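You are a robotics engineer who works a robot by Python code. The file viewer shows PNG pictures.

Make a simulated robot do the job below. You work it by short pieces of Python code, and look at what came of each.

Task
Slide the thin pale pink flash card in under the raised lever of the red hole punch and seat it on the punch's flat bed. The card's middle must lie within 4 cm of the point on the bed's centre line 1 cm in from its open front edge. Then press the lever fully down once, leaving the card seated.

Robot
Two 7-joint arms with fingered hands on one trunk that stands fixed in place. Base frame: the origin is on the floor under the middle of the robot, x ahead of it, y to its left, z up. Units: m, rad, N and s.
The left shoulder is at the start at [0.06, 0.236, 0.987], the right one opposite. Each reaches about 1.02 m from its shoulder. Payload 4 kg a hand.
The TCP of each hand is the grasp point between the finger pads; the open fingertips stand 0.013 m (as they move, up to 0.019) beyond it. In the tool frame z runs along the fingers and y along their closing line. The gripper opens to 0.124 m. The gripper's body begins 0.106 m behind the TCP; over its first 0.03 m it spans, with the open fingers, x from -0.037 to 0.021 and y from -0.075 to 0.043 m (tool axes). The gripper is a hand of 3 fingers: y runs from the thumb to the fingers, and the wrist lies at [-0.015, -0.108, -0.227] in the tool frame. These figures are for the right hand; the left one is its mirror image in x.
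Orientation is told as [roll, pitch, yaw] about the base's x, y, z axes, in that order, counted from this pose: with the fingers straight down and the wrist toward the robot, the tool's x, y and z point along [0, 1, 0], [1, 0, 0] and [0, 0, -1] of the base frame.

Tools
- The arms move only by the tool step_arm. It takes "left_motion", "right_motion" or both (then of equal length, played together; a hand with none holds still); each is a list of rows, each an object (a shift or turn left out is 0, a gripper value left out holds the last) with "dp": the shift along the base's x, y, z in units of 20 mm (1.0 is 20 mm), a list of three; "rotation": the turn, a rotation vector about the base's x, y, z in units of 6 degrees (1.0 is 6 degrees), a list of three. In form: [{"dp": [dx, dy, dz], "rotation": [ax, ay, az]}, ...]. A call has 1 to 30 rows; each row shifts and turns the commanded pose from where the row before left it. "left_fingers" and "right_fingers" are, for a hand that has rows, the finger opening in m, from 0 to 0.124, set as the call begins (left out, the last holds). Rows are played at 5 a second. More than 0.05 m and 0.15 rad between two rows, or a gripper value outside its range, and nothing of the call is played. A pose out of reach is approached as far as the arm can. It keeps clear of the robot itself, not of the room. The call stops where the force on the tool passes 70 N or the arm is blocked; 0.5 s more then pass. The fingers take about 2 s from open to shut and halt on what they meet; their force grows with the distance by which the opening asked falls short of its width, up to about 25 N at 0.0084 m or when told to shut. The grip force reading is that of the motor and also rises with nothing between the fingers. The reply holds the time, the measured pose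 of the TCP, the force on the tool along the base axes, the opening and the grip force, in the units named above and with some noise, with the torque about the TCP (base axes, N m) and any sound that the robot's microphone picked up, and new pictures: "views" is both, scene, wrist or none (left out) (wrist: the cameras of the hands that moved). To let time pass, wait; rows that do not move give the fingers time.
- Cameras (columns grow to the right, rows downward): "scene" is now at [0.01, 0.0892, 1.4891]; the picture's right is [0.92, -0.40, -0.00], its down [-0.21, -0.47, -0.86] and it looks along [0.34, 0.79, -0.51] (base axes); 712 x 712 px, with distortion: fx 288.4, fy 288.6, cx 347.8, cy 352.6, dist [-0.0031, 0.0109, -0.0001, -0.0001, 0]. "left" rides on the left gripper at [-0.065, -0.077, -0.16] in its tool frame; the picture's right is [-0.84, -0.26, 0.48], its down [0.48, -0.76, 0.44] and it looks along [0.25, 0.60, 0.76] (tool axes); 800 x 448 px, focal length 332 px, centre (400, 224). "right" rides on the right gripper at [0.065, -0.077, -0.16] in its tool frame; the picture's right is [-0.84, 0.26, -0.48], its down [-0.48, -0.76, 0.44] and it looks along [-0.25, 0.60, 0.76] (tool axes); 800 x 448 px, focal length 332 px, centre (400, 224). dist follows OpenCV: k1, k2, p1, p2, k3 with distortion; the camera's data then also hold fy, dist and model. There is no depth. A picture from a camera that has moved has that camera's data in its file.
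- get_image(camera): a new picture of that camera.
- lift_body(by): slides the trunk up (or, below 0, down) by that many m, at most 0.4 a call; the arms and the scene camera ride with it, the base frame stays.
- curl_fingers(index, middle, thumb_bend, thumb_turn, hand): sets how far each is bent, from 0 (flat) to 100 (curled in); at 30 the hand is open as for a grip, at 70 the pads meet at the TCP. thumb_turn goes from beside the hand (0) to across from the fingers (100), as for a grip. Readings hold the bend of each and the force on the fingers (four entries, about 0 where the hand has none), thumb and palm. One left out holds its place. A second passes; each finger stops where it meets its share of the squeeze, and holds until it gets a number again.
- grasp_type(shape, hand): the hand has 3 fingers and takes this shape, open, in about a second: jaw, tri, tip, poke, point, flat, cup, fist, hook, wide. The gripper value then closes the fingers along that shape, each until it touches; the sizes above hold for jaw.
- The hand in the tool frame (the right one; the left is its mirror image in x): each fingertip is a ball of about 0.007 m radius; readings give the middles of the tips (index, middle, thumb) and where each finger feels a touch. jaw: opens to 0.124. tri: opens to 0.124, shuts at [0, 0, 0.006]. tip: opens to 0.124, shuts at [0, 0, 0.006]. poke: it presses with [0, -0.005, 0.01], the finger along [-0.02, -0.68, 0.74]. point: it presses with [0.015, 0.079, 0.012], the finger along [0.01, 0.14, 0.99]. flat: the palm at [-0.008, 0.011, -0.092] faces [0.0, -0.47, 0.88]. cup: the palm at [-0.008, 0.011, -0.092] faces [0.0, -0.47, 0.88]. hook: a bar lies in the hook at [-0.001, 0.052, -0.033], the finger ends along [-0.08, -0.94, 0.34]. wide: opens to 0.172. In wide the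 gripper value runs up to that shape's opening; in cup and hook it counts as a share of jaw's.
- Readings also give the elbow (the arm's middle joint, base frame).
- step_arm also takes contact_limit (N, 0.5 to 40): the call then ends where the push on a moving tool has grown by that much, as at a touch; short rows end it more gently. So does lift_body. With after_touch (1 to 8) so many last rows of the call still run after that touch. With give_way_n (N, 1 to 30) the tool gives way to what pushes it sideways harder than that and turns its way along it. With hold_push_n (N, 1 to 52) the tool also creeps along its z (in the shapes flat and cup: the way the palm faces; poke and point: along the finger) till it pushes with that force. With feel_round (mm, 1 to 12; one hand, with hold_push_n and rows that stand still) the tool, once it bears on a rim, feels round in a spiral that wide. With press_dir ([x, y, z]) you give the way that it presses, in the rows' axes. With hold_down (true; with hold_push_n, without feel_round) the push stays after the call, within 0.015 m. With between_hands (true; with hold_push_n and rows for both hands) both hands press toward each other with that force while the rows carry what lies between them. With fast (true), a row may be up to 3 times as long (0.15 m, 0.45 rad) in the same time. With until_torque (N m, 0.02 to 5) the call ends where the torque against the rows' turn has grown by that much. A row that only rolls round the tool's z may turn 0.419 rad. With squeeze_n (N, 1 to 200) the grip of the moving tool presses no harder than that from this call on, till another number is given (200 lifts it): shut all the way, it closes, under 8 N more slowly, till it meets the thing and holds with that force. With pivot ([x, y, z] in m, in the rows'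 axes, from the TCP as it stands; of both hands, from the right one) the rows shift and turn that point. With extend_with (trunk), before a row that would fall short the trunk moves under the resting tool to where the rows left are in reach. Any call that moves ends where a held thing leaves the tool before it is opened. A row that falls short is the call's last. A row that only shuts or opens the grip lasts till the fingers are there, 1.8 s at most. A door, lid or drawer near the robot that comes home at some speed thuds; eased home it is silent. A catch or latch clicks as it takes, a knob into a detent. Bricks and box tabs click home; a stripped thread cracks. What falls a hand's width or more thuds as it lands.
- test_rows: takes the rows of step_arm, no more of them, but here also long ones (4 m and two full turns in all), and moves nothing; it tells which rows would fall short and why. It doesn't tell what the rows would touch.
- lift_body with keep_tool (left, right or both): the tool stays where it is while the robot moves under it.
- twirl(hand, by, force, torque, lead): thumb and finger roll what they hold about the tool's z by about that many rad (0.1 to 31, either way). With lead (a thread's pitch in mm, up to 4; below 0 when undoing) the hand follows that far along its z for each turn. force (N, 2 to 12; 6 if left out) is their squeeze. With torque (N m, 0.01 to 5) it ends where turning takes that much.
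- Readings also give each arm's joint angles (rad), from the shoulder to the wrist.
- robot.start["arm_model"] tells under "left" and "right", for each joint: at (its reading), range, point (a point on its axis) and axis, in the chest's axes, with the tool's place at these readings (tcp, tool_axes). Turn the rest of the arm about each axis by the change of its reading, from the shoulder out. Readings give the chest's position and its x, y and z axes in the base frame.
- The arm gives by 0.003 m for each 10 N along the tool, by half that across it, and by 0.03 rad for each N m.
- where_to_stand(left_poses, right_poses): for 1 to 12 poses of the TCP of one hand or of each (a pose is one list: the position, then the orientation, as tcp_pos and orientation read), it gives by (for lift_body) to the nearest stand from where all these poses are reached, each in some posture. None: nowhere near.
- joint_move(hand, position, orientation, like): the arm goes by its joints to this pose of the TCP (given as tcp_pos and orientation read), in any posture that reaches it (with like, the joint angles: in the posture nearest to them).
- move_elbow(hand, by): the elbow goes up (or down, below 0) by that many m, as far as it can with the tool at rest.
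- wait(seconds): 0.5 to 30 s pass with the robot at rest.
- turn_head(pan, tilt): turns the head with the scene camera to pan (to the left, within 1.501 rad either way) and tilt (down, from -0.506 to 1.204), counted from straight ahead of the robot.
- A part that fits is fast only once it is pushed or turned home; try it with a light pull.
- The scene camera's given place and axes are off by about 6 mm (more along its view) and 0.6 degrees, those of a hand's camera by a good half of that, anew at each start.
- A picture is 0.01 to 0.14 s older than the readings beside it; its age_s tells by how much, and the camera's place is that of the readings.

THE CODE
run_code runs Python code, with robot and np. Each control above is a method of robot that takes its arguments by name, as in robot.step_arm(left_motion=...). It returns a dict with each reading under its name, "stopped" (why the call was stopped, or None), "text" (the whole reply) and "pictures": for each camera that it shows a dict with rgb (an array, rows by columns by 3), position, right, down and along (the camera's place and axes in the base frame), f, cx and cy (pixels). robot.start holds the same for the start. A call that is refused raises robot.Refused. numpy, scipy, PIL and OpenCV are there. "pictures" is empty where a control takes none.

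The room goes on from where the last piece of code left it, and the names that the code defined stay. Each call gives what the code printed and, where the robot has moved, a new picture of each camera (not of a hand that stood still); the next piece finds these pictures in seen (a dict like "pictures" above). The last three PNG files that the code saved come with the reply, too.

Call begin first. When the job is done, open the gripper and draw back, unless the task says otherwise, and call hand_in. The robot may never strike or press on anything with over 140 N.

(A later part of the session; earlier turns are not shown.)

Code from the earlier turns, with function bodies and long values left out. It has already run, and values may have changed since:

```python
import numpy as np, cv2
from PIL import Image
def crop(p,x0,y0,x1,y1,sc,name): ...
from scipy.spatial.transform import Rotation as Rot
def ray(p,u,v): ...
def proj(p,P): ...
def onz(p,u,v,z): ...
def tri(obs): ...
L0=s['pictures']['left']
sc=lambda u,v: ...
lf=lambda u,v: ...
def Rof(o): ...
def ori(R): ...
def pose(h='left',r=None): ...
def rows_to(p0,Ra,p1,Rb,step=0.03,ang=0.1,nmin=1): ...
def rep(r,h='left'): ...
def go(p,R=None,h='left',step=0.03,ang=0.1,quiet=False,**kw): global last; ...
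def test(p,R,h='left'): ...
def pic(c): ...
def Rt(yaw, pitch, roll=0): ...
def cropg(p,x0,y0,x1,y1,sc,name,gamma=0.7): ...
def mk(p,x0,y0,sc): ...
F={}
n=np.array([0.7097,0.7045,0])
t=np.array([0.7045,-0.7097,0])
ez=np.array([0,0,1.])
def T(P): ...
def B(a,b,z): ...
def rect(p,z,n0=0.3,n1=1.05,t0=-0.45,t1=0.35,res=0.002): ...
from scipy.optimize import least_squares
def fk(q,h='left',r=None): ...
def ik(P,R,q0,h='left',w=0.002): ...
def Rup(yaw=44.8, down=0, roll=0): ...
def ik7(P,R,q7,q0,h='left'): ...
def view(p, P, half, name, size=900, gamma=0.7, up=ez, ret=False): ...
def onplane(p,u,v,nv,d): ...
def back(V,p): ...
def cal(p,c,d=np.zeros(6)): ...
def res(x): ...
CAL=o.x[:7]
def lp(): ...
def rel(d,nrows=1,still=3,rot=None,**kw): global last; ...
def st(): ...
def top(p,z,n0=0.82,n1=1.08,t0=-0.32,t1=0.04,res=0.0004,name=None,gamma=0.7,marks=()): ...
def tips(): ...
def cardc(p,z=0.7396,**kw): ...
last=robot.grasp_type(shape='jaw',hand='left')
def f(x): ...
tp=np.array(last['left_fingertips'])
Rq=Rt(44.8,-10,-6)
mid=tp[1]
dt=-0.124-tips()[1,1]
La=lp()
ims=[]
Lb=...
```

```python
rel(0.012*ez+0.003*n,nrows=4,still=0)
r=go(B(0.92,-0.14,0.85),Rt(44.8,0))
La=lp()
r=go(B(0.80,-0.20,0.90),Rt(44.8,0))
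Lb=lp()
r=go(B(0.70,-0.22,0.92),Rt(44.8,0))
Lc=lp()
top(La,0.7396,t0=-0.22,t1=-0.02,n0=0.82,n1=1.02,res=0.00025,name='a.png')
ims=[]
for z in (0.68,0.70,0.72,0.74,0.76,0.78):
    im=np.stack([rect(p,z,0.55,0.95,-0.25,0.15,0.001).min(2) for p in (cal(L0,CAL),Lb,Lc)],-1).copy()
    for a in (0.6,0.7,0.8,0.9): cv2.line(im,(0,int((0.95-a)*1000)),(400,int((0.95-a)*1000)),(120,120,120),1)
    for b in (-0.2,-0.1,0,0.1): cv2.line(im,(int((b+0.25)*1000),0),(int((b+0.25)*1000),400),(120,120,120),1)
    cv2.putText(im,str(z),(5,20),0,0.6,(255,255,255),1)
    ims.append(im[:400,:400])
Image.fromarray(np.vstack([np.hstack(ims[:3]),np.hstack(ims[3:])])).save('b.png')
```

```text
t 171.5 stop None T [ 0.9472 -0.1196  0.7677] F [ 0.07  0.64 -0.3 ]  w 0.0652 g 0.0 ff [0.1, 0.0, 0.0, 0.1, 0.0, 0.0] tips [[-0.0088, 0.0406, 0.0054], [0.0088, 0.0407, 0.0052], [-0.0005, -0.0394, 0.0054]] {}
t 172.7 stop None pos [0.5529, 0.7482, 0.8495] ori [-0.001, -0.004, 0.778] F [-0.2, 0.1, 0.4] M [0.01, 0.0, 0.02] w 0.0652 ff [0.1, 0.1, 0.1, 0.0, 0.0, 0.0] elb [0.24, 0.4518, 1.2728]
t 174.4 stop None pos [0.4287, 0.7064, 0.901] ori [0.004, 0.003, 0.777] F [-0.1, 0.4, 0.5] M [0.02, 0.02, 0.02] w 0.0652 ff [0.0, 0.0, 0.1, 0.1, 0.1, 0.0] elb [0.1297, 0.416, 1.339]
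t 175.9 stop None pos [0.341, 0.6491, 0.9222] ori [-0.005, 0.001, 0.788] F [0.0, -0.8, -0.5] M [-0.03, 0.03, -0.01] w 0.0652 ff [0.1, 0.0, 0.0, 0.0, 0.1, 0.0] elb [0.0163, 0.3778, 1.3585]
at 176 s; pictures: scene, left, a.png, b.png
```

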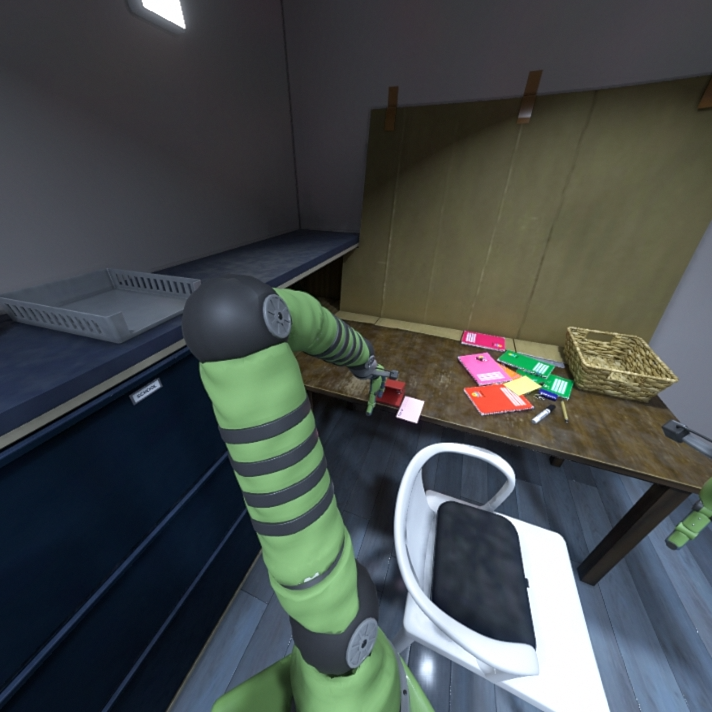

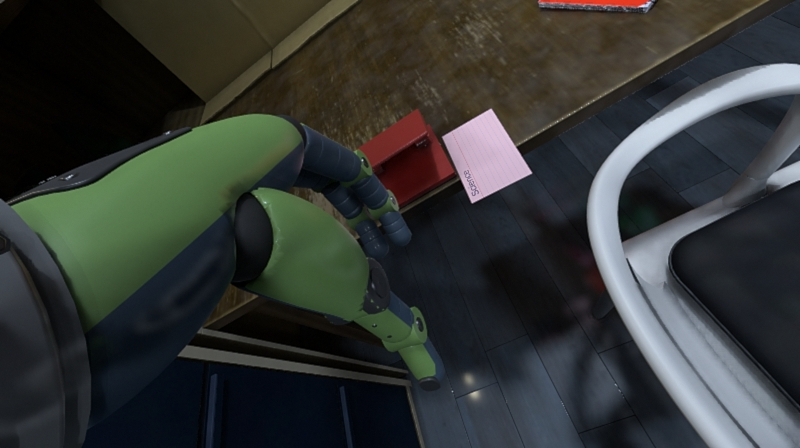

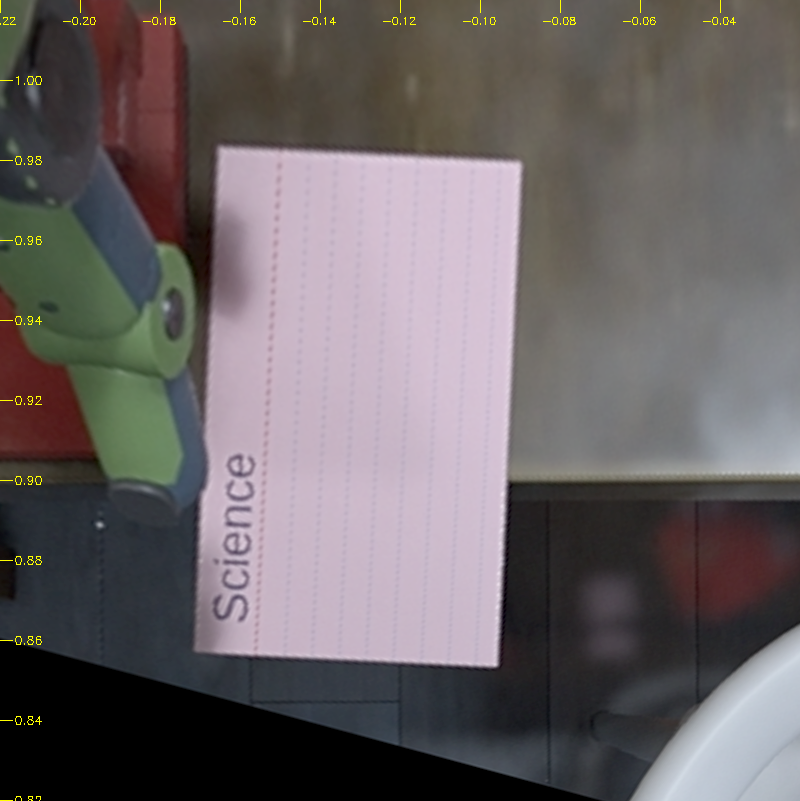

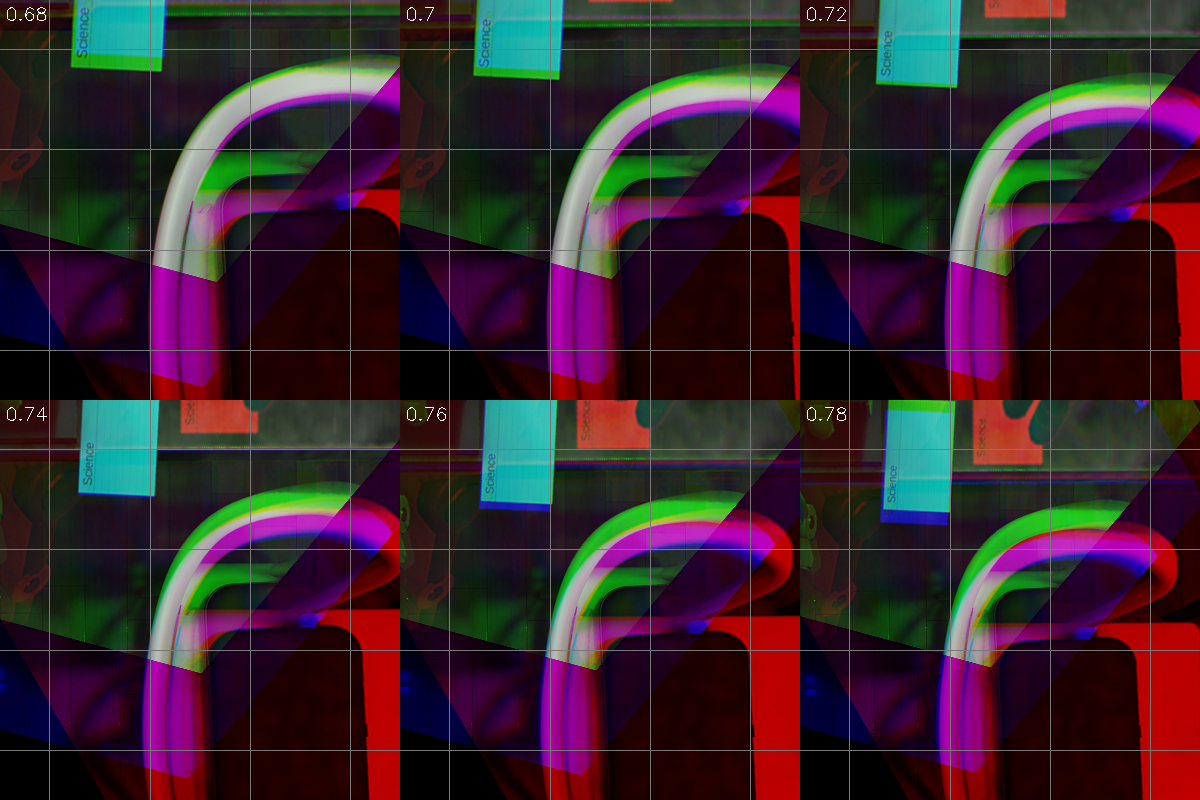

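```python
r=go(B(0.76,-0.22,0.98),Rt(44.8,0),left_fingers=0.03)
P=B(0.78,-0.20,0.98);R=Rup(35)
q,e=ik7(P,R,2.45,[-0.143,-0.152,-1.007,2.295,0.351,-0.284]);print(q,e,T(fk(q)[2][3]))
last=robot.joint_move(hand='left',position=list(P),orientation=list(ori(R)),like=list(q)); rep(last); print(last['left_joint angles'])
rel([0,0,0],still=8,left_fingers=0.0,squeeze_n=12)
rel([0,0,0],still=3)
Lsh=lp(); crop(Lsh,330,220,480,370,5,'a.png')
rel([0,0,0],still=6,left_fingers=0.028)
```

```text
t 177.1 stop None pos [0.3826, 0.6942, 0.9791] ori [0.001, -0.003, 0.777] F [-0.8, 0.6, -0.8] M [-0.01, 0.01, -0.04] w 0.024 ff [0.0, 0.1, 0.0, 0.0, 0.0, 0.0] elb [0.042, 0.3937, 1.354]
[-0.2273 -0.2516 -1.0733  2.3422  0.1567 -0.2289  2.45  ] 8.272368136960538e-14 [ 0.2871 -0.3045  1.336 ]
t 180.7 stop None pos [0.4116, 0.6923, 0.9794] ori [0.1, 1.57, -2.433] F [0.4, 0.7, 0.5] M [0.04, 0.0, -0.01] w 0.0296 ff [0.1, 0.1, 0.1, 0.0, 0.0, 0.0] elb [-0.0172, 0.4212, 1.3347]
[-0.229, -0.267, -1.068, 2.342, 0.215, -0.222, 2.382]
t 184.1 stop None T [ 0.78   -0.2015  0.9793] F [ 0.02  0.09 -0.13] mean w 0.0001 g 12.5 ff [0.1, 0.0, 0.0, 0.0, 0.0, 0.0] tips [[-0.0078, 0.0036, 0.0054], [0.009, 0.0025, 0.0044], [0.0005, -0.0046, 0.0062]] {}
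t 185.0 stop None T [ 0.78   -0.2015  0.9793] F [-0.05  0.08  0.05] mean w 0.0001 g 12.0 ff [0.0, 0.1, 0.0, 0.0, 0.1, 0.0] tips [[-0.0078, 0.0036, 0.0054], [0.009, 0.0025, 0.0044], [0.0005, -0.0046, 0.0062]] {}
t 187.6 stop None T [ 0.78   -0.2015  0.9793] F [-0.1   0.09 -0.05] mean w 0.0281 g 0.0 ff [0.1, 0.1, 0.1, 0.1, 0.0, 0.0] tips [[-0.0081, 0.0211, 0.0047], [0.0092, 0.0205, 0.0035], [-0.0006, -0.0218, 0.0074]] {}
at 188 s; pictures: scene, left, a.png
```

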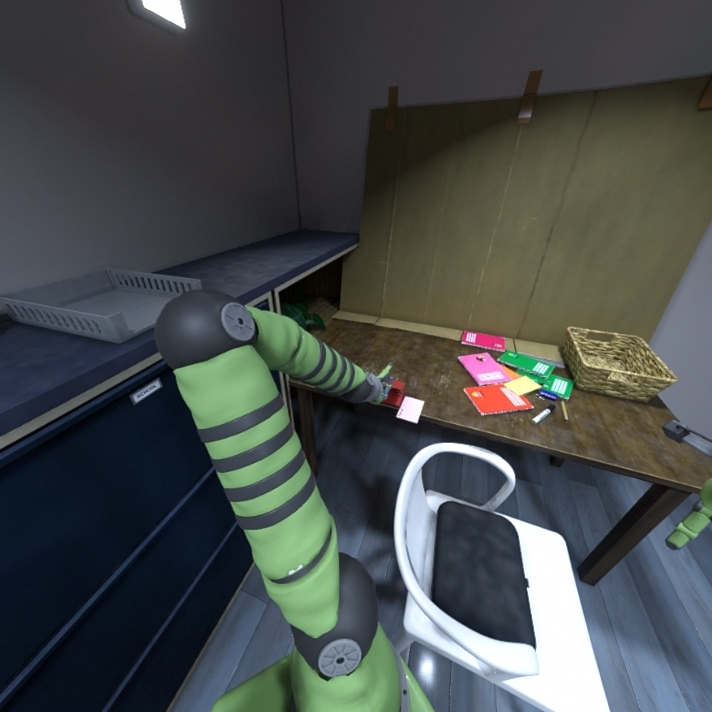

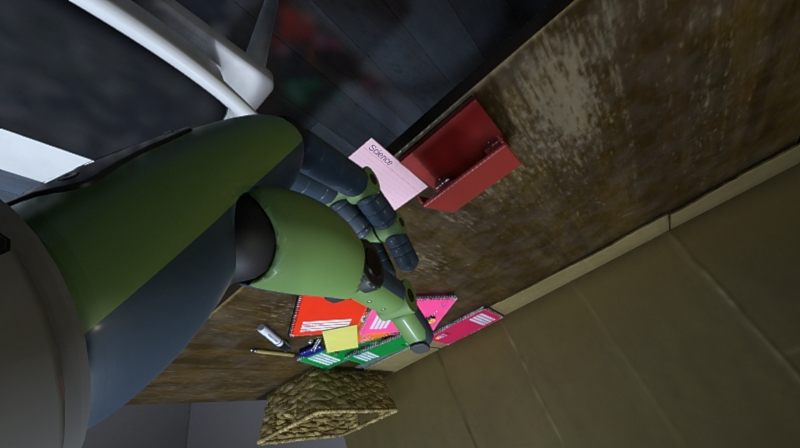

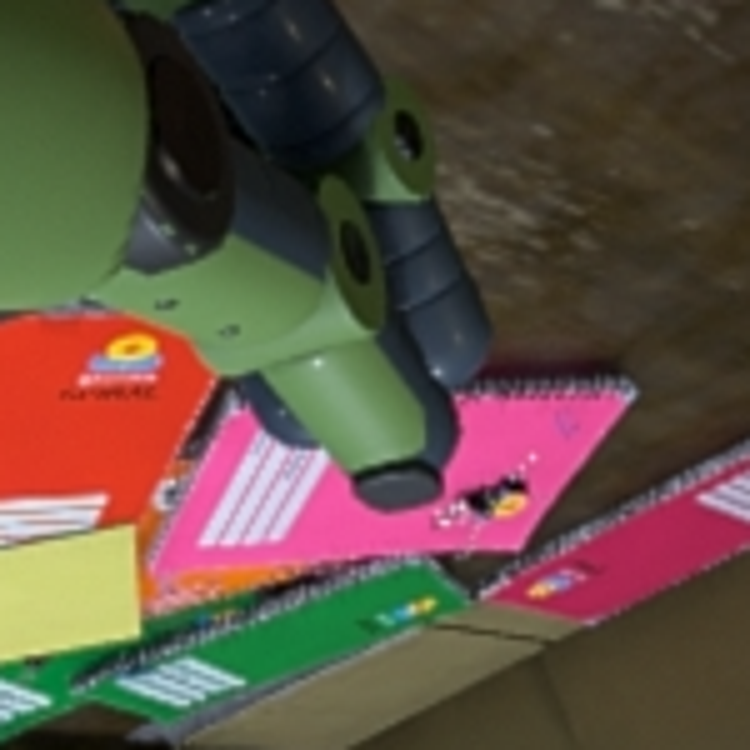

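```python
Rg=Rup(35,-6); hd=np.array([np.cos(np.radians(35)),np.sin(np.radians(35)),0])
G=B(0.868,-0.1335,0.739)
test(G-0.05*hd,Rg)
r=go(G-0.05*hd+0.08*ez,Rg)
r=go(G-0.05*hd,Rg,contact_limit=4)
r=go(G-0.05*hd,Rg,contact_limit=4); print(tips(),last['left_joint angles'])
La=lp(); top(La,0.7396,t0=-0.22,t1=-0.02,n0=0.82,n1=1.02,res=0.00025,name='a.png')
```

```text
every row is in reach
left fingertips at the last pose, as now bent (base frame): [[0.484, 0.687, 0.72], [0.493, 0.673, 0.72], [0.487, 0.68, 0.763]]
t 190.3 stop None pos [0.4797, 0.6748, 0.8176] ori [-3.119, 1.466, 0.634] F [-0.2, -0.7, 0.0] M [0.02, 0.0, 0.0] w 0.0281 ff [0.1, 0.0, 0.0, 0.1, 0.0, 0.1] elb [0.0307, 0.5952, 1.1573]
t 194.5 stop None pos [0.4838, 0.6808, 0.7411] ori [3.094, 1.46, 0.565] F [-0.1, -0.1, -0.7] M [0.0, 0.02, 0.01] w 0.0281 ff [0.0, 0.0, 0.0, 0.0, 0.1, 0.0] elb [0.0372, 0.6245, 1.0773]
t 195.2 stop None pos [0.4801, 0.6772, 0.7396] ori [-3.119, 1.468, 0.636] F [0.3, 0.1, 0.0] M [-0.01, 0.02, -0.03] w 0.0281 ff [0.1, 0.0, 0.0, 0.1, 0.0, 0.1] elb [0.0379, 0.6247, 1.078]
[[ 0.8259 -0.1493  0.7191]
 [ 0.8218 -0.1324  0.7195]
 [ 0.823  -0.1421  0.762 ]] [-1.408, -0.932, -2.215, 2.234, -0.035, -0.895, 2.103]
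at 195 s; pictures: scene, left, a.png
```

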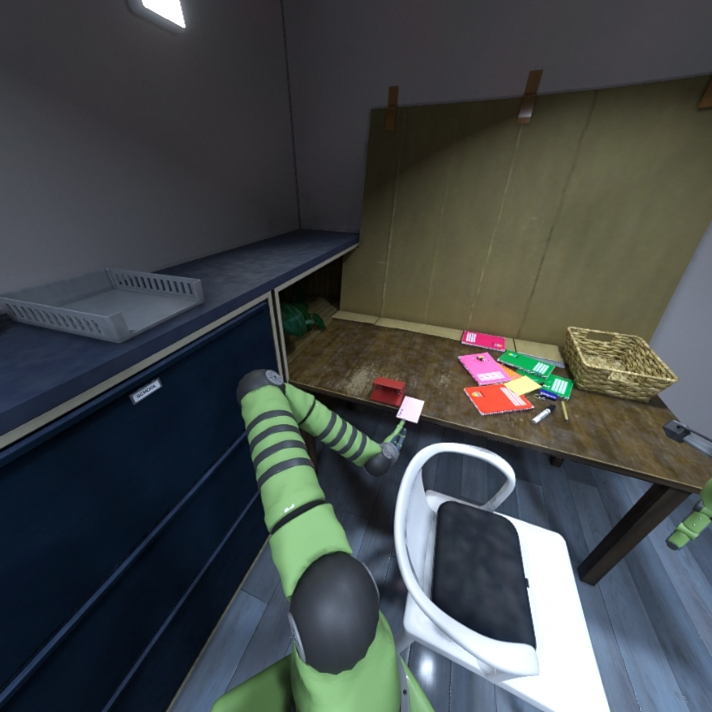

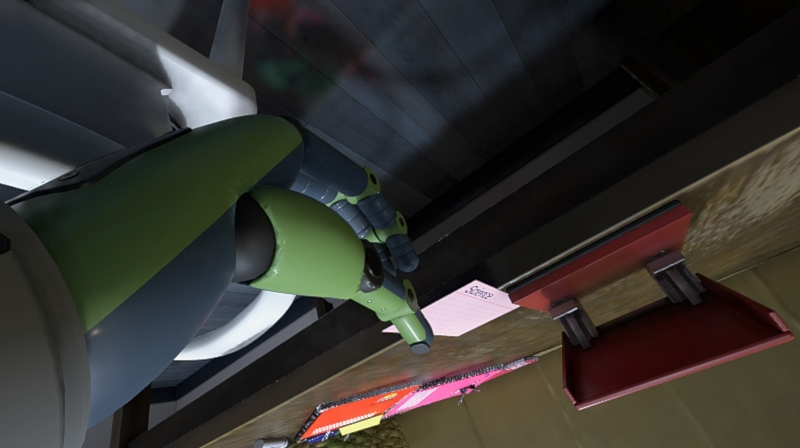

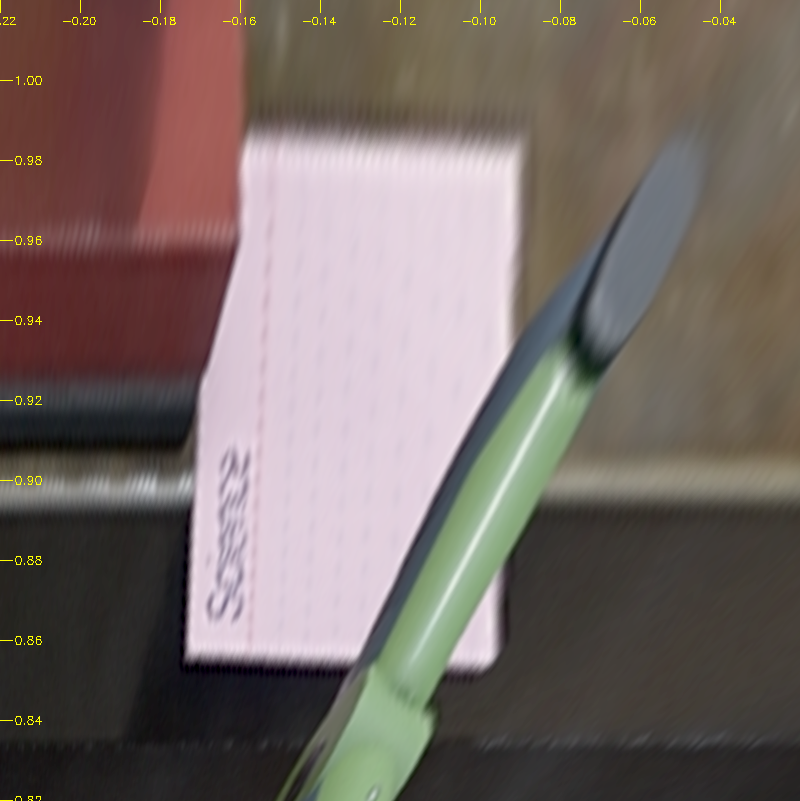

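```python
r=go(G,Rg,contact_limit=3)
r=go(G,Rg,contact_limit=3); print(tips())
rel([0,0,0],still=4,left_fingers=0.010); print(tips())
La=lp(); view(La,B(0.90,-0.133,0.74),0.07,'a.png')
```

```text
t 197.8 stop None pos [0.5215, 0.7049, 0.7375] ori [-3.12, 1.468, 0.632] F [0.2, 0.1, 0.0] M [-0.03, 0.0, -0.02] w 0.0281 ff [0.0, 0.0, 0.1, 0.0, 0.0, 0.0] elb [0.0655, 0.6238, 1.0711]
t 198.7 stop None pos [0.5214, 0.7068, 0.74] ori [3.092, 1.465, 0.564] F [0.2, 0.0, -0.2] M [-0.01, 0.01, 0.01] w 0.0281 ff [0.1, 0.0, 0.0, 0.1, 0.1, 0.0] elb [0.0615, 0.6261, 1.0668]
[[ 0.8761 -0.141   0.7195]
 [ 0.872  -0.1242  0.72  ]
 [ 0.8731 -0.1341  0.7625]]
t 200.4 stop None T [ 0.8679 -0.1342  0.74  ] F [-0.2   0.26  0.04] mean w 0.009 g 0.1 ff [0.0, 0.0, 0.0, 0.0, 0.0, 0.0] tips [[-0.0081, 0.0124, 0.0045], [0.0092, 0.0125, 0.0047], [0.0, -0.0117, 0.0067]] {}
[[ 0.875  -0.1412  0.7281]
 [ 0.8722 -0.1241  0.7281]
 [ 0.8733 -0.1334  0.7523]]
at 200 s; pictures: scene, left, a.png
```

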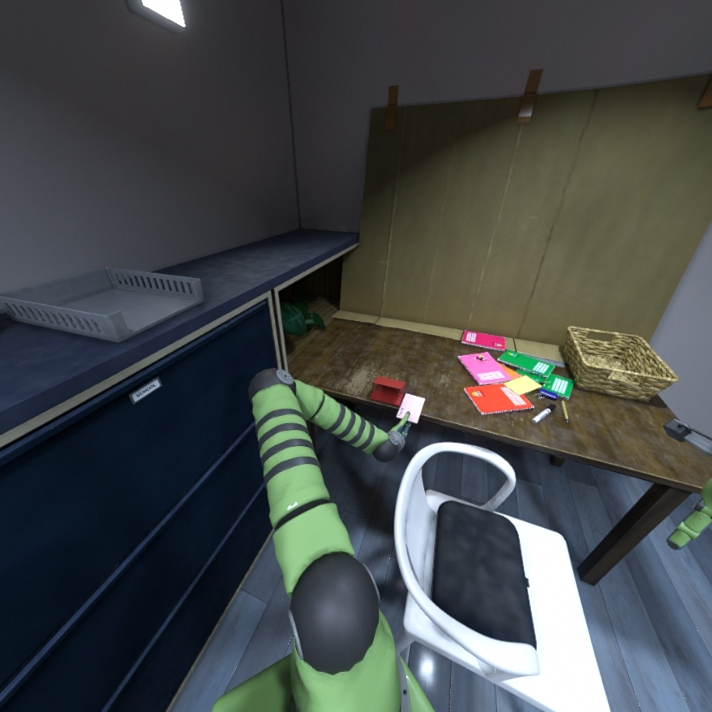

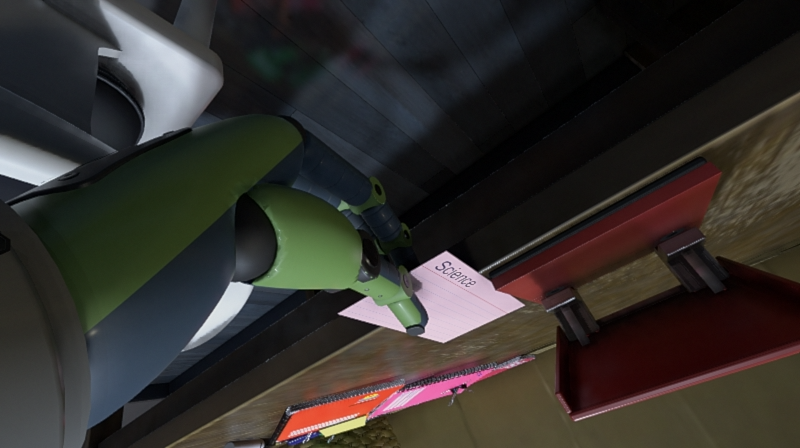

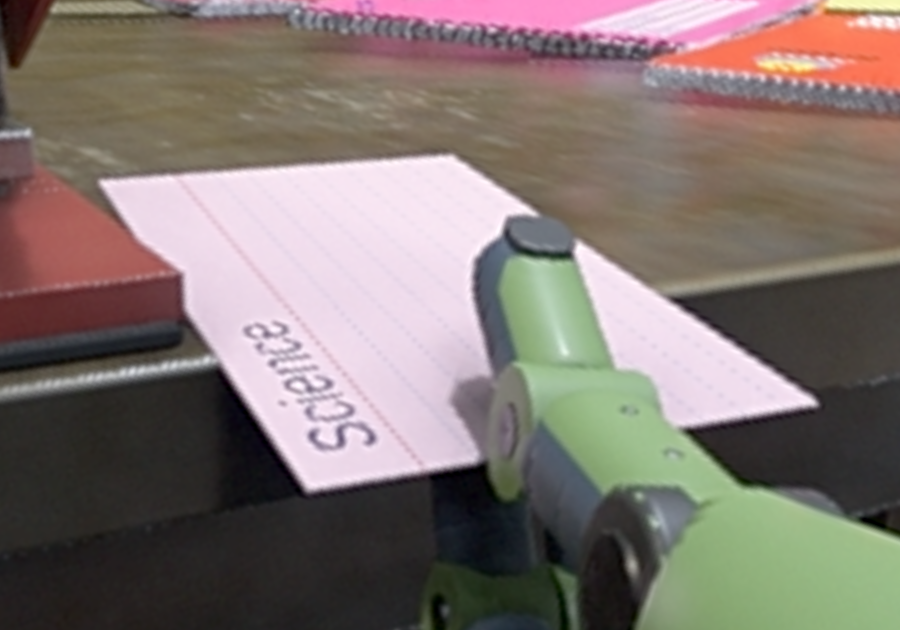

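```python
rel([0,0,0],still=10,left_fingers=0.0,squeeze_n=6); print(tips())
rel([0,0,0],still=3); print(tips())
La=lp(); Va=view(La,B(0.90,-0.133,0.74),0.07,'a.png')
```

```text
t 203.0 stop None T [ 0.8678 -0.1341  0.74  ] F [-0.19  0.19  0.04] mean w 0.0 g 6.0 ff [2.9, 2.3, 0.0, 0.0, 5.3, 0.0] tips [[-0.0082, 0.0044, 0.0057], [0.0088, 0.0051, 0.0055], [0.0007, -0.0069, 0.0072]] {'left_touch': [[-0.0071, 0.0003, 0.0039], [0.0081, 0.0008, 0.0034], [-0.0007, -0.0002, 0.0034]]}
[[ 0.8753 -0.1412  0.7362]
 [ 0.8723 -0.1244  0.7356]
 [ 0.8741 -0.1324  0.7476]]
t 203.9 stop None T [ 0.8678 -0.1341  0.74  ] F [-0.08  0.16  0.12] mean w 0.0 g 6.3 ff [3.0, 2.2, 0.1, 0.1, 5.3, 0.1] tips [[-0.0082, 0.0044, 0.0057], [0.0088, 0.0051, 0.0055], [0.0007, -0.0069, 0.0072]] {'left_touch': [[-0.0069, 0.0006, 0.0033], [0.0069, 0.0014, 0.0032], [-0.001, 0.0002, 0.0032]]}
[[ 0.8753 -0.1412  0.7362]
 [ 0.8723 -0.1244  0.7356]
 [ 0.8741 -0.1324  0.7476]]
at 204 s; pictures: scene, left, a.png
```

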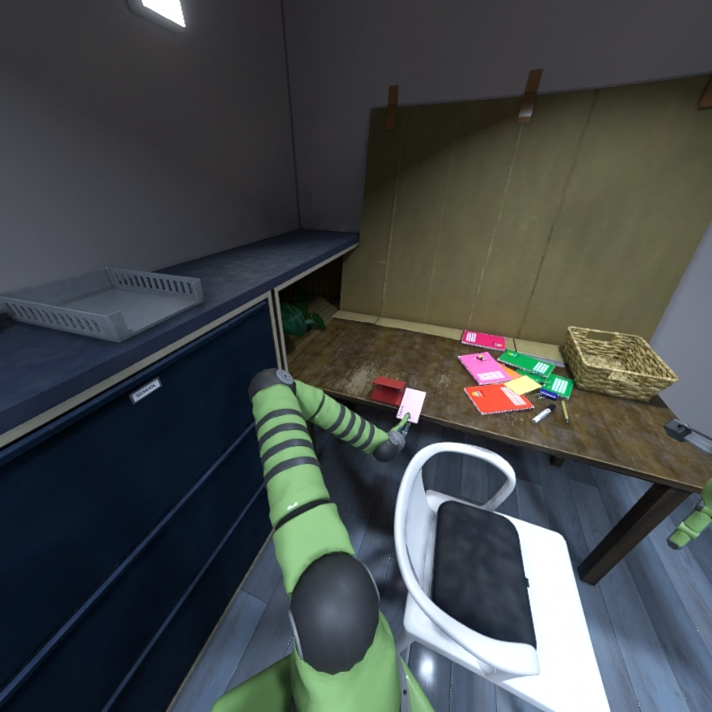

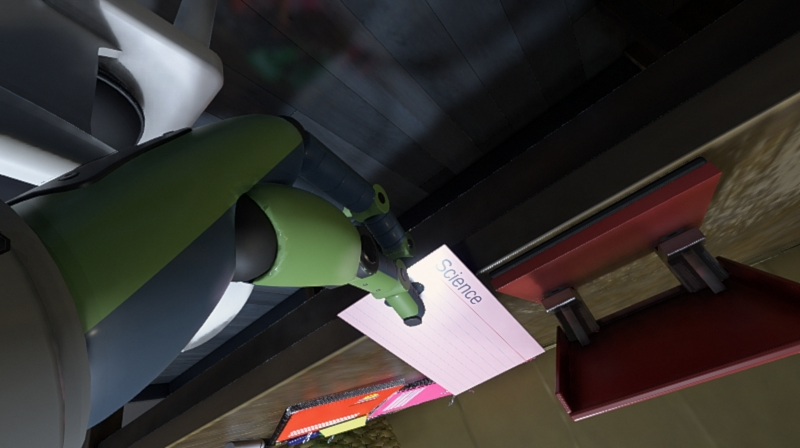

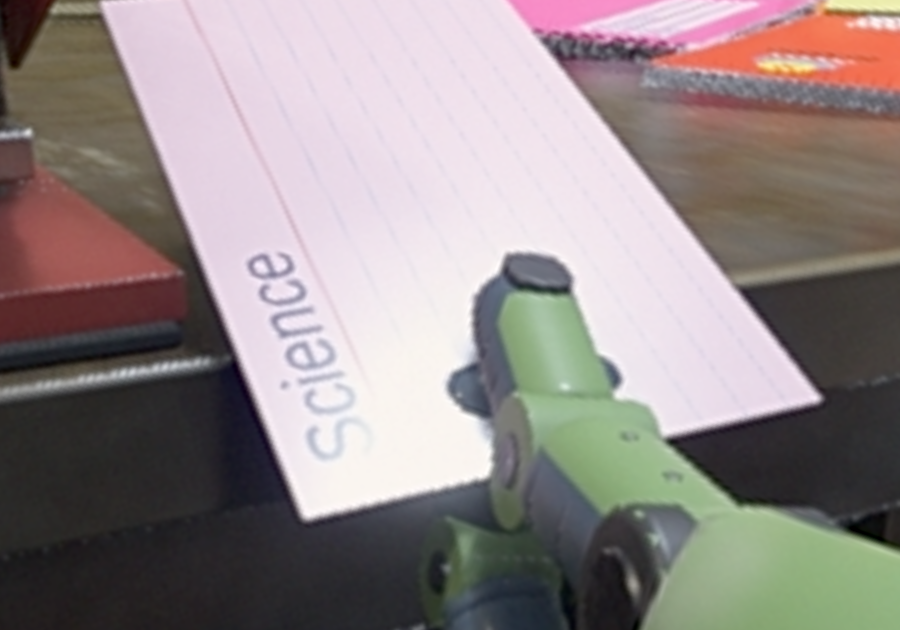

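```python
from scipy.ndimage import map_coordinates
CL,CW=0.1272,0.0762
CC=np.array([[-CL/2,CW/2,0],[CL/2,CW/2,0],[CL/2,-CW/2,0],[-CL/2,-CW/2,0]]) # NL,FL,FR,NR ; x forward,y left,z up
def corners(x): return x[:3]+CC@Rot.from_rotvec(x[3:]).as_matrix().T
def pnp(p,uv,x0):
    return least_squares(lambda x:np.concatenate([proj(p,c)-q for c,q in zip(corners(x),uv)]),x0,x_scale=[.001]*3+[.02]*3).x
def edgefit(p,x,rng=(4,2),thr=12):
    g=p['rgb'].astype(float)[...,1:].mean(2)
    for R_ in rng:
        C=corners(x);uv=np.array([proj(p,c) for c in C]);cen=uv.mean(0);pts=[]
        for i in range(4):
            a,b=uv[i],uv[(i+1)%4];d=(b-a)/np.linalg.norm(b-a);nn=np.array([d[1],-d[0]])
            if nn@(a-cen)<0: nn=-nn
            for s_ in np.linspace(0.05,0.95,30):
                q=a+(b-a)*s_;ss=np.arange(-R_-1,R_+1.01,0.25);Q=q+ss[:,None]*nn
                if Q.min()<1 or Q[:,0].max()>g.shape[1]-2 or Q[:,1].max()>g.shape[0]-2: continue
                v=map_coordinates(g,[Q[:,1],Q[:,0]],order=1);gr=v[:-4]-v[4:];k=gr.argmax()
                if gr[k]>thr and v[max(k-2,0)]>110:
                    w=np.clip(gr-0.5*gr[k],0,None);w[np.abs(np.arange(len(gr))-k)>5]=0
                    pts.append((i,q+nn*(w@ss[2:-2])/w.sum()))
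        I=np.array([a for a,_ in pts]);Pp=np.array([b for _,b in pts])
        def f(x):
            uv=np.array([proj(p,c) for c in corners(x)]);a=uv[I];d=uv[(I+1)%4]-a;d/=np.linalg.norm(d,axis=1)[:,None]
            return (Pp-a)[:,0]*d[:,1]-(Pp-a)[:,1]*d[:,0]
        o=least_squares(f,x,loss='cauchy',f_scale=0.4,x_scale=[.001]*3+[.02]*3);x=o.x
    print(' fit n',np.bincount(I,minlength=4),'med res',np.median(np.abs(o.fun)).round(2))
    return x
def desc(x):
    e=Rot.from_rotvec(x[3:]).as_euler('ZYX',degrees=True)
    print(' card mid',T(x[:3]),'yaw %.1f up %.1f roll(left up) %.1f'%(e[0],-e[1],e[2]),'\n corners',T(corners(x)).round(4).tolist())
def inhand(x):
    p,R=pose(); return R.T@(x[:3]-p),R.T@Rot.from_rotvec(x[3:]).as_matrix()
def fromhand(h):
    p,R=pose(); return np.r_[p+R@h[0],Rot.from_matrix(R@h[1]).as_rotvec()]
x0=np.r_[B(0.92,-0.13,0.755),Rot.from_euler('ZYX',[42,-15,0],degrees=True).as_rotvec()]
x=pnp(La,[(444,244),(544,351),(455,395),(338,315)],x0);desc(x)
x=edgefit(La,x);desc(x);H=inhand(x);print(H)
```

```text
card mid [ 0.9187 -0.1302  0.7589] yaw 41.7 up 26.4 roll(left up) -4.8 
 corners [[0.8653, -0.1712, 0.7277], [0.9791, -0.165, 0.7842], [0.9721, -0.0893, 0.79], [0.8583, -0.0955, 0.7335]]
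 fit n [30 30 30 21] med res 0.06
 card mid [ 0.9158 -0.1316  0.7595] yaw 41.5 up 26.1 roll(left up) -4.4 
 corners [[0.8622, -0.1727, 0.729], [0.9763, -0.1662, 0.7848], [0.9694, -0.0905, 0.79], [0.8554, -0.097, 0.7342]]
(array([-0.0055, -0.0144,  0.0495]), array([[-0.0995, -0.9948, -0.021 ],
       [-0.3441,  0.0542, -0.9374],
       [ 0.9336, -0.086 , -0.3477]]))
at 204 s; pictures: none, as the robot has not moved
```

```python
def Rc(yaw=44.8,up=0,roll=0): return Rot.from_euler('ZYX',[yaw,-up,roll],degrees=True).as_matrix()
def toolfor(far,Rcard,H):
    c=np.array(far)-Rcard@[CL/2,0,0]; R=Rcard@H[1].T; return c-R@H[0],R
def look(name='a.png',half=0.09):
    global H,x,La
    La=lp(); x=edgefit(La,fromhand(H),rng=(8,4,2)); desc(x); H=inhand(x)
    V=view(La,x[:3]+0.02*n,half,None,1000); im=V['rgb'].copy()
    for c in corners(x): cv2.circle(im,tuple(np.round(proj(V,c)).astype(int).tolist()),4,(0,255,0),1)
    Image.fromarray(im).save(name); return V
r=go(pose()[0]+0.035*ez+0.004*t,Rg,step=0.008); st()
V=look('a.png')
P,R=toolfor(B(0.945,-0.135,0.78),Rc(44.8,0,0),H); print(T(P),T(R.T))
test(P,R)
r=go(P,R,step=0.008,ang=0.04); st()
V=look('b.png')
```

```text
t 205.4 stop None pos [0.5259, 0.7036, 0.7746] ori [-3.127, 1.472, 0.628] F [-0.1, 0.6, -0.5] M [0.01, 0.01, 0.03] w 0.0 ff [3.0, 2.4, 0.0, 0.0, 5.3, 0.0] elb [0.0652, 0.6173, 1.1047]
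t 205.4 stop None T [ 0.8689 -0.1288  0.7746] F [ 0.35 -0.5  -0.5 ]  w 0.0 g 6.4 ff [3.0, 2.4, 0.0, 0.0, 5.3, 0.0] tips [[-0.0082, 0.0044, 0.0057], [0.0088, 0.0051, 0.0055], [0.0007, -0.0069, 0.0072]] {'left_touch': [[-0.0067, 0.0011, 0.0045], [0.0077, 0.0008, 0.0034], [-0.0008, 0.0005, 0.0028]]}
 fit n [30 30 30 21] med res 0.05
 card mid [ 0.9178 -0.1228  0.7933] yaw 41.2 up 25.8 roll(left up) -3.8 
 corners [[0.8641, -0.1643, 0.7633], [0.9784, -0.1572, 0.8187], [0.9715, -0.0814, 0.8233], [0.8572, -0.0885, 0.7679]]
[ 0.829  -0.1376  0.7848] [[-0.0957  0.9952 -0.0217]
 [-0.3451 -0.0536 -0.937 ]
 [ 0.9337  0.0821 -0.3486]]
every row is in reach
left fingertips at the last pose, as now bent (base frame): [[0.489, 0.69, 0.779], [0.499, 0.676, 0.778], [0.499, 0.687, 0.789]]
t 208.5 stop None pos [0.4911, 0.6827, 0.7858] ori [-0.066, 1.217, -2.523] F [-0.6, 0.6, -0.4] M [0.01, 0.02, -0.02] w 0.0 ff [3.3, 2.1, 0.0, 0.0, 5.4, 0.0] elb [0.0925, 0.5571, 1.2247]
t 208.5 stop None T [ 0.8295 -0.1385  0.7858] F [-0.   -0.85 -0.4 ]  w 0.0 g 5.7 ff [3.3, 2.1, 0.0, 0.0, 5.4, 0.0] tips [[-0.0082, 0.0044, 0.0057], [0.009, 0.0062, 0.0052], [0.0007, -0.0069, 0.0072]] {'left_touch': [[-0.0079, 0.0015, 0.0045], [0.0093, 0.0012, 0.0026], [-0.0013, 0.0017, 0.0031]]}
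 fit n [30 30 30 20] med res 0.07
 card mid [ 0.8802 -0.1358  0.7844] yaw 44.3 up 1.1 roll(left up) 0.2 
 corners [[0.817, -0.1745, 0.7834], [0.9442, -0.1733, 0.7857], [0.9435, -0.0971, 0.7855], [0.8163, -0.0983, 0.7832]]
at 209 s; pictures: scene, left, a.png, b.png
```

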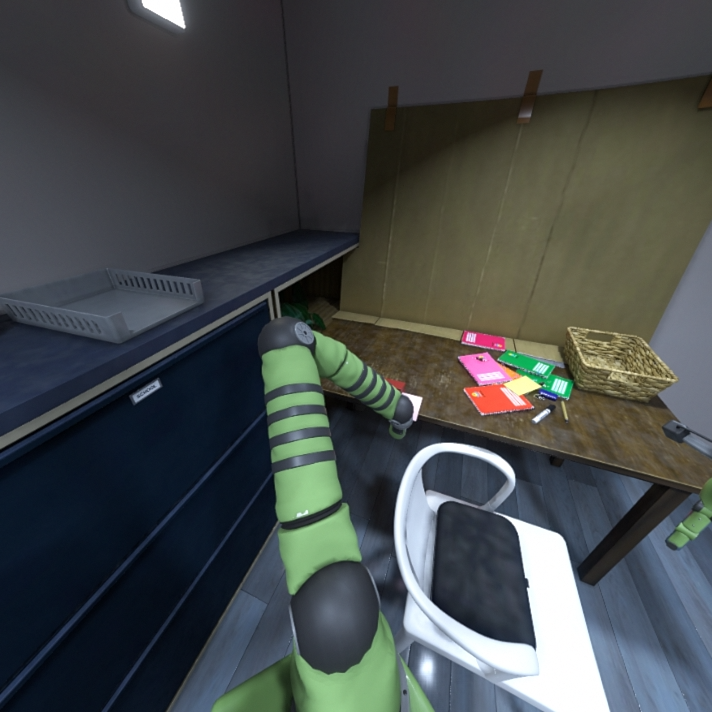

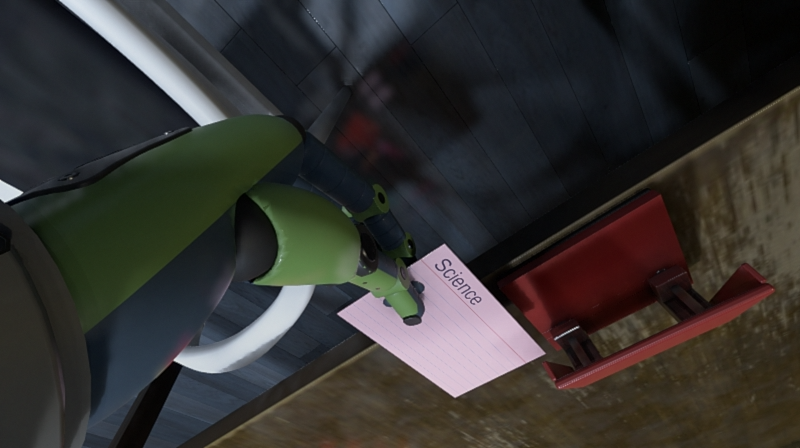

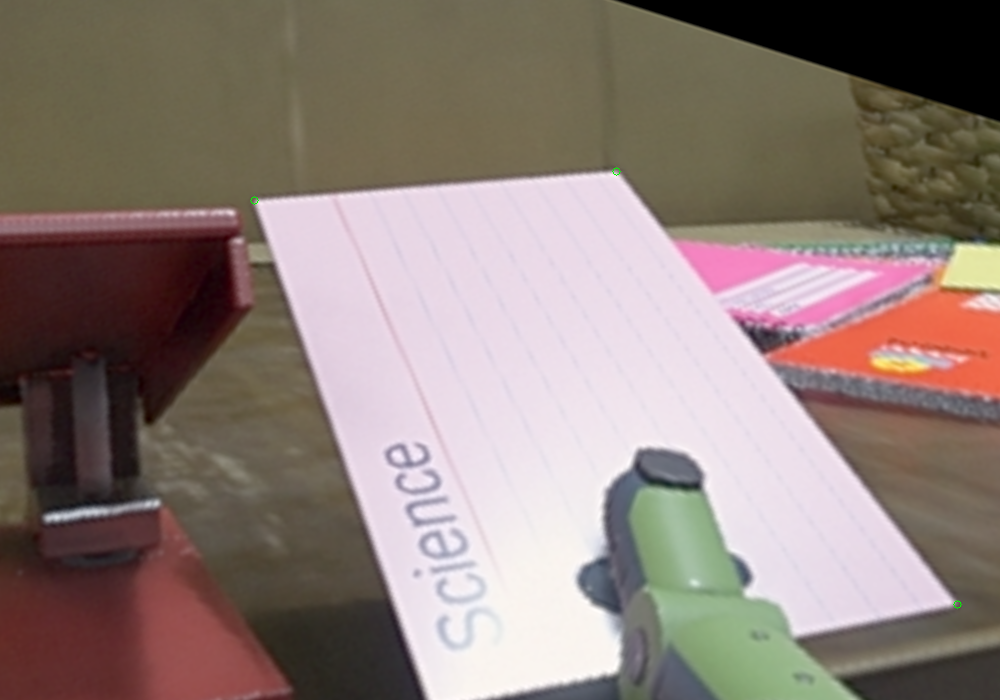

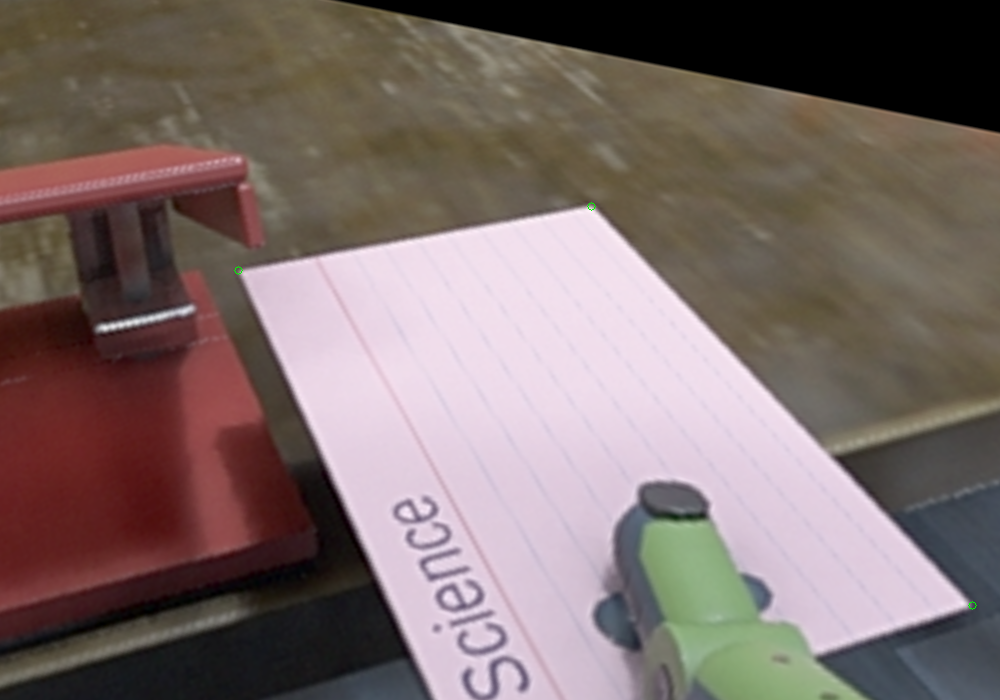

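```python
P,R=toolfor(B(0.90,-0.145,0.778),Rc(44.8,0,0),H); r=go(P,R,step=0.008,ang=0.04)
P,R=toolfor(B(0.90,-0.2306,0.772),Rc(44.8,-1,0),H); test(P,R); r=go(P,R,step=0.008,ang=0.04)
P,R=toolfor(B(0.93,-0.2306,0.760),Rc(44.8,-1,0),H); r=go(P,R,step=0.005,ang=0.04); st(); print(last['left_joint angles'])
V=look('a.png')
im=V['rgb'].copy()
for k in F:
    if not k.startswith('card'): cv2.circle(im,tuple(np.round(proj(V,F[k])).astype(int).tolist()),3,(0,255,0),1)
Image.fromarray(im).save('a.png')
```

```text
t 210.3 stop None pos [0.4543, 0.6587, 0.7784] ori [-0.042, 1.2, -2.488] F [-0.2, 0.0, -0.4] M [-0.02, -0.01, 0.01] w 0.0 ff [4.1, 2.2, 0.1, 0.1, 6.2, 0.0] elb [0.0755, 0.5493, 1.2344]
every row is in reach
left fingertips at the last pose, as now bent (base frame): [[0.39, 0.725, 0.771], [0.401, 0.712, 0.769], [0.4, 0.723, 0.781]]
t 212.9 stop None pos [0.3948, 0.7186, 0.7765] ori [-0.049, 1.185, -2.497] F [-0.6, 0.0, -0.3] M [-0.02, -0.01, 0.0] w 0.0 ff [3.6, 2.1, 0.0, 0.1, 5.6, 0.0] elb [0.0428, 0.5362, 1.2502]
t 214.9 stop None pos [0.4138, 0.7398, 0.7649] ori [-0.048, 1.183, -2.501] F [-0.3, 0.2, 0.2] M [0.01, -0.03, -0.01] w 0.0 ff [3.6, 2.1, 0.0, 0.1, 5.6, 0.0] elb [0.0394, 0.5564, 1.2215]
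t 214.9 stop None T [ 0.8149 -0.2335  0.7649] F [-0.07 -0.35  0.2 ]  w 0.0 g 6.4 ff [3.6, 2.1, 0.0, 0.1, 5.6, 0.0] tips [[-0.0077, 0.0046, 0.0043], [0.009, 0.0062, 0.0052], [0.0007, -0.0069, 0.0072]] {'left_touch': [[-0.0083, 0.0013, 0.0033], [0.0095, 0.0016, 0.0033], [-0.0011, -0.0003, 0.0025]]}
[-1.339, -0.532, -2.175, 2.114, 1.14, -0.396, 1.368]
 fit n [30 29 30 20] med res 0.07
 card mid [ 0.8656 -0.2329  0.7609] yaw 45.4 up -1.3 roll(left up) 2.2 
 corners [[0.8016, -0.2702, 0.7638], [0.9288, -0.2717, 0.7609], [0.9296, -0.1956, 0.758], [0.8024, -0.1941, 0.7609]]
at 215 s; pictures: scene, left, a.png
```

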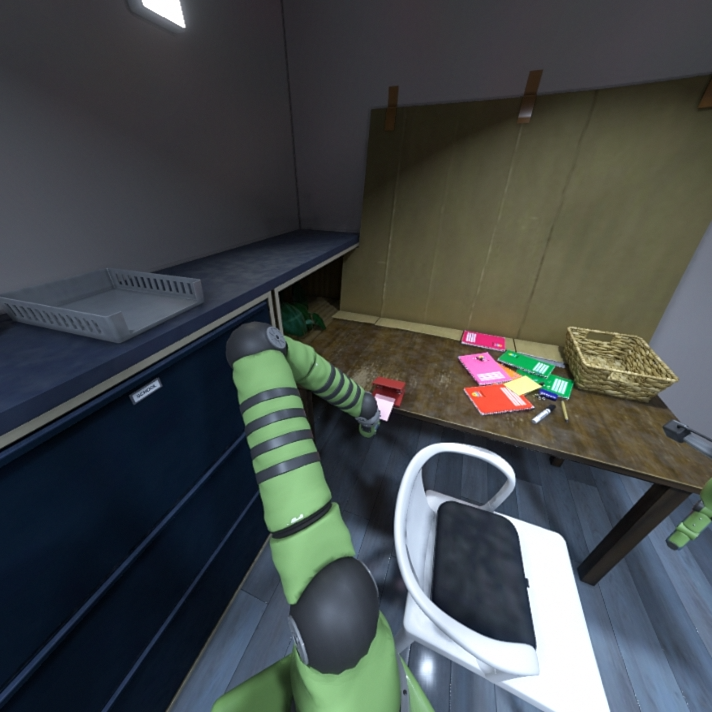

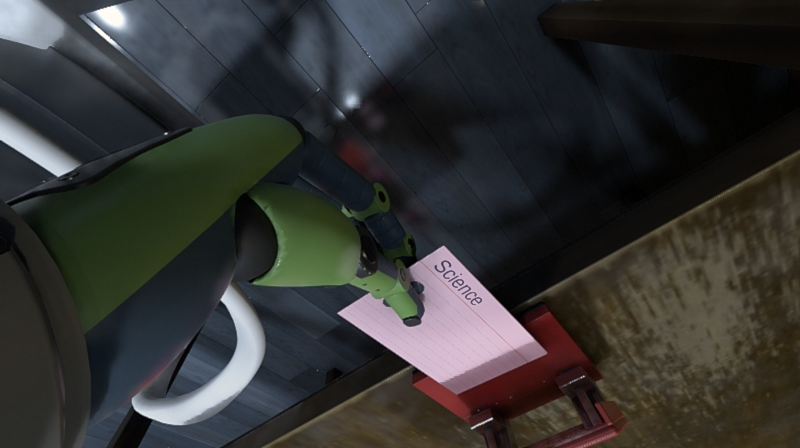

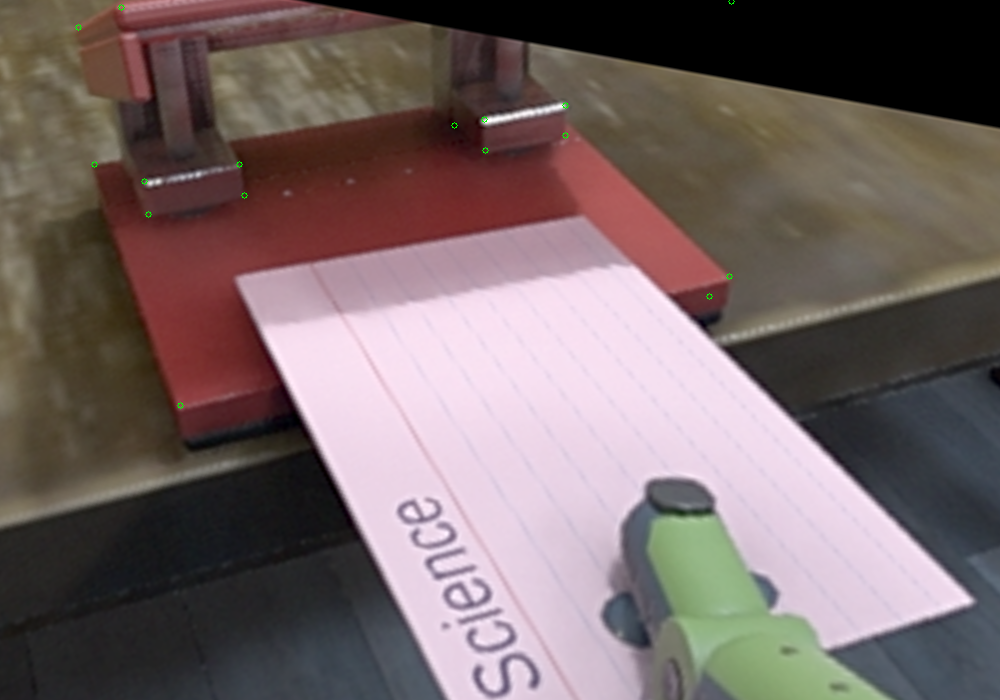

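```python
def mark(V,name):
    im=V['rgb'].copy()
    for k in F:
        if not k.startswith('card'): cv2.circle(im,tuple(np.round(proj(V,F[k])).astype(int).tolist()),3,(0,255,0),1)
    Image.fromarray(im).save(name)
P,R=toolfor(B(0.955,-0.2306,0.7545),Rc(44.8,-1.5,0),H); r=go(P,R,step=0.004,ang=0.02)
V=look('a.png')
P,R=toolfor(B(0.962,-0.2306,0.7508),Rc(44.8,-1.5,0),H); r=go(P,R,step=0.002,ang=0.02); st()
V=look('a.png'); mark(V,'a.png')
```

```text
t 216.9 stop None pos [0.4328, 0.7544, 0.7596] ori [0.058, 1.179, -2.411] F [-0.6, 0.5, 0.3] M [0.05, 0.01, -0.04] w 0.0 ff [3.1, 2.0, 0.0, 0.0, 5.2, 0.1] elb [0.039, 0.5722, 1.2014]
 fit n [30  1 26 19] med res 0.07
 card mid [ 0.891  -0.2296  0.7549] yaw 44.6 up -1.9 roll(left up) -0.6 
 corners [[0.8275, -0.2679, 0.7567], [0.9547, -0.2675, 0.7524], [0.9545, -0.1913, 0.7532], [0.8274, -0.1917, 0.7575]]
t 218.1 stop None pos [0.4382, 0.7604, 0.7574] ori [0.018, 1.189, -2.45] F [-0.3, 0.0, 0.1] M [0.04, -0.03, 0.02] w 0.0 ff [3.0, 2.0, 0.0, 0.1, 5.0, 0.1] elb [0.0426, 0.578, 1.1938]
t 218.1 stop None T [ 0.8467 -0.2309  0.7574] F [-0.21 -0.21  0.1 ]  w 0.0 g 5.7 ff [3.0, 2.0, 0.0, 0.1, 5.0, 0.1] tips [[-0.0083, 0.0056, 0.0043], [0.009, 0.0062, 0.0052], [0.0007, -0.0069, 0.0072]] {'left_touch': [[-0.0078, 0.0001, 0.0025], [0.0092, 0.0013, 0.0043], [-0.0004, 0.0, 0.0029]]}
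 fit n [30  0 30 19] med res 0.07
 card mid [ 0.8989 -0.2302  0.7525] yaw 44.7 up -1.4 roll(left up) 0.1 
 corners [[0.8354, -0.2684, 0.7541], [0.9625, -0.2682, 0.7511], [0.9624, -0.192, 0.7509], [0.8352, -0.1922, 0.754]]
at 218 s; pictures: scene, left, a.png
```

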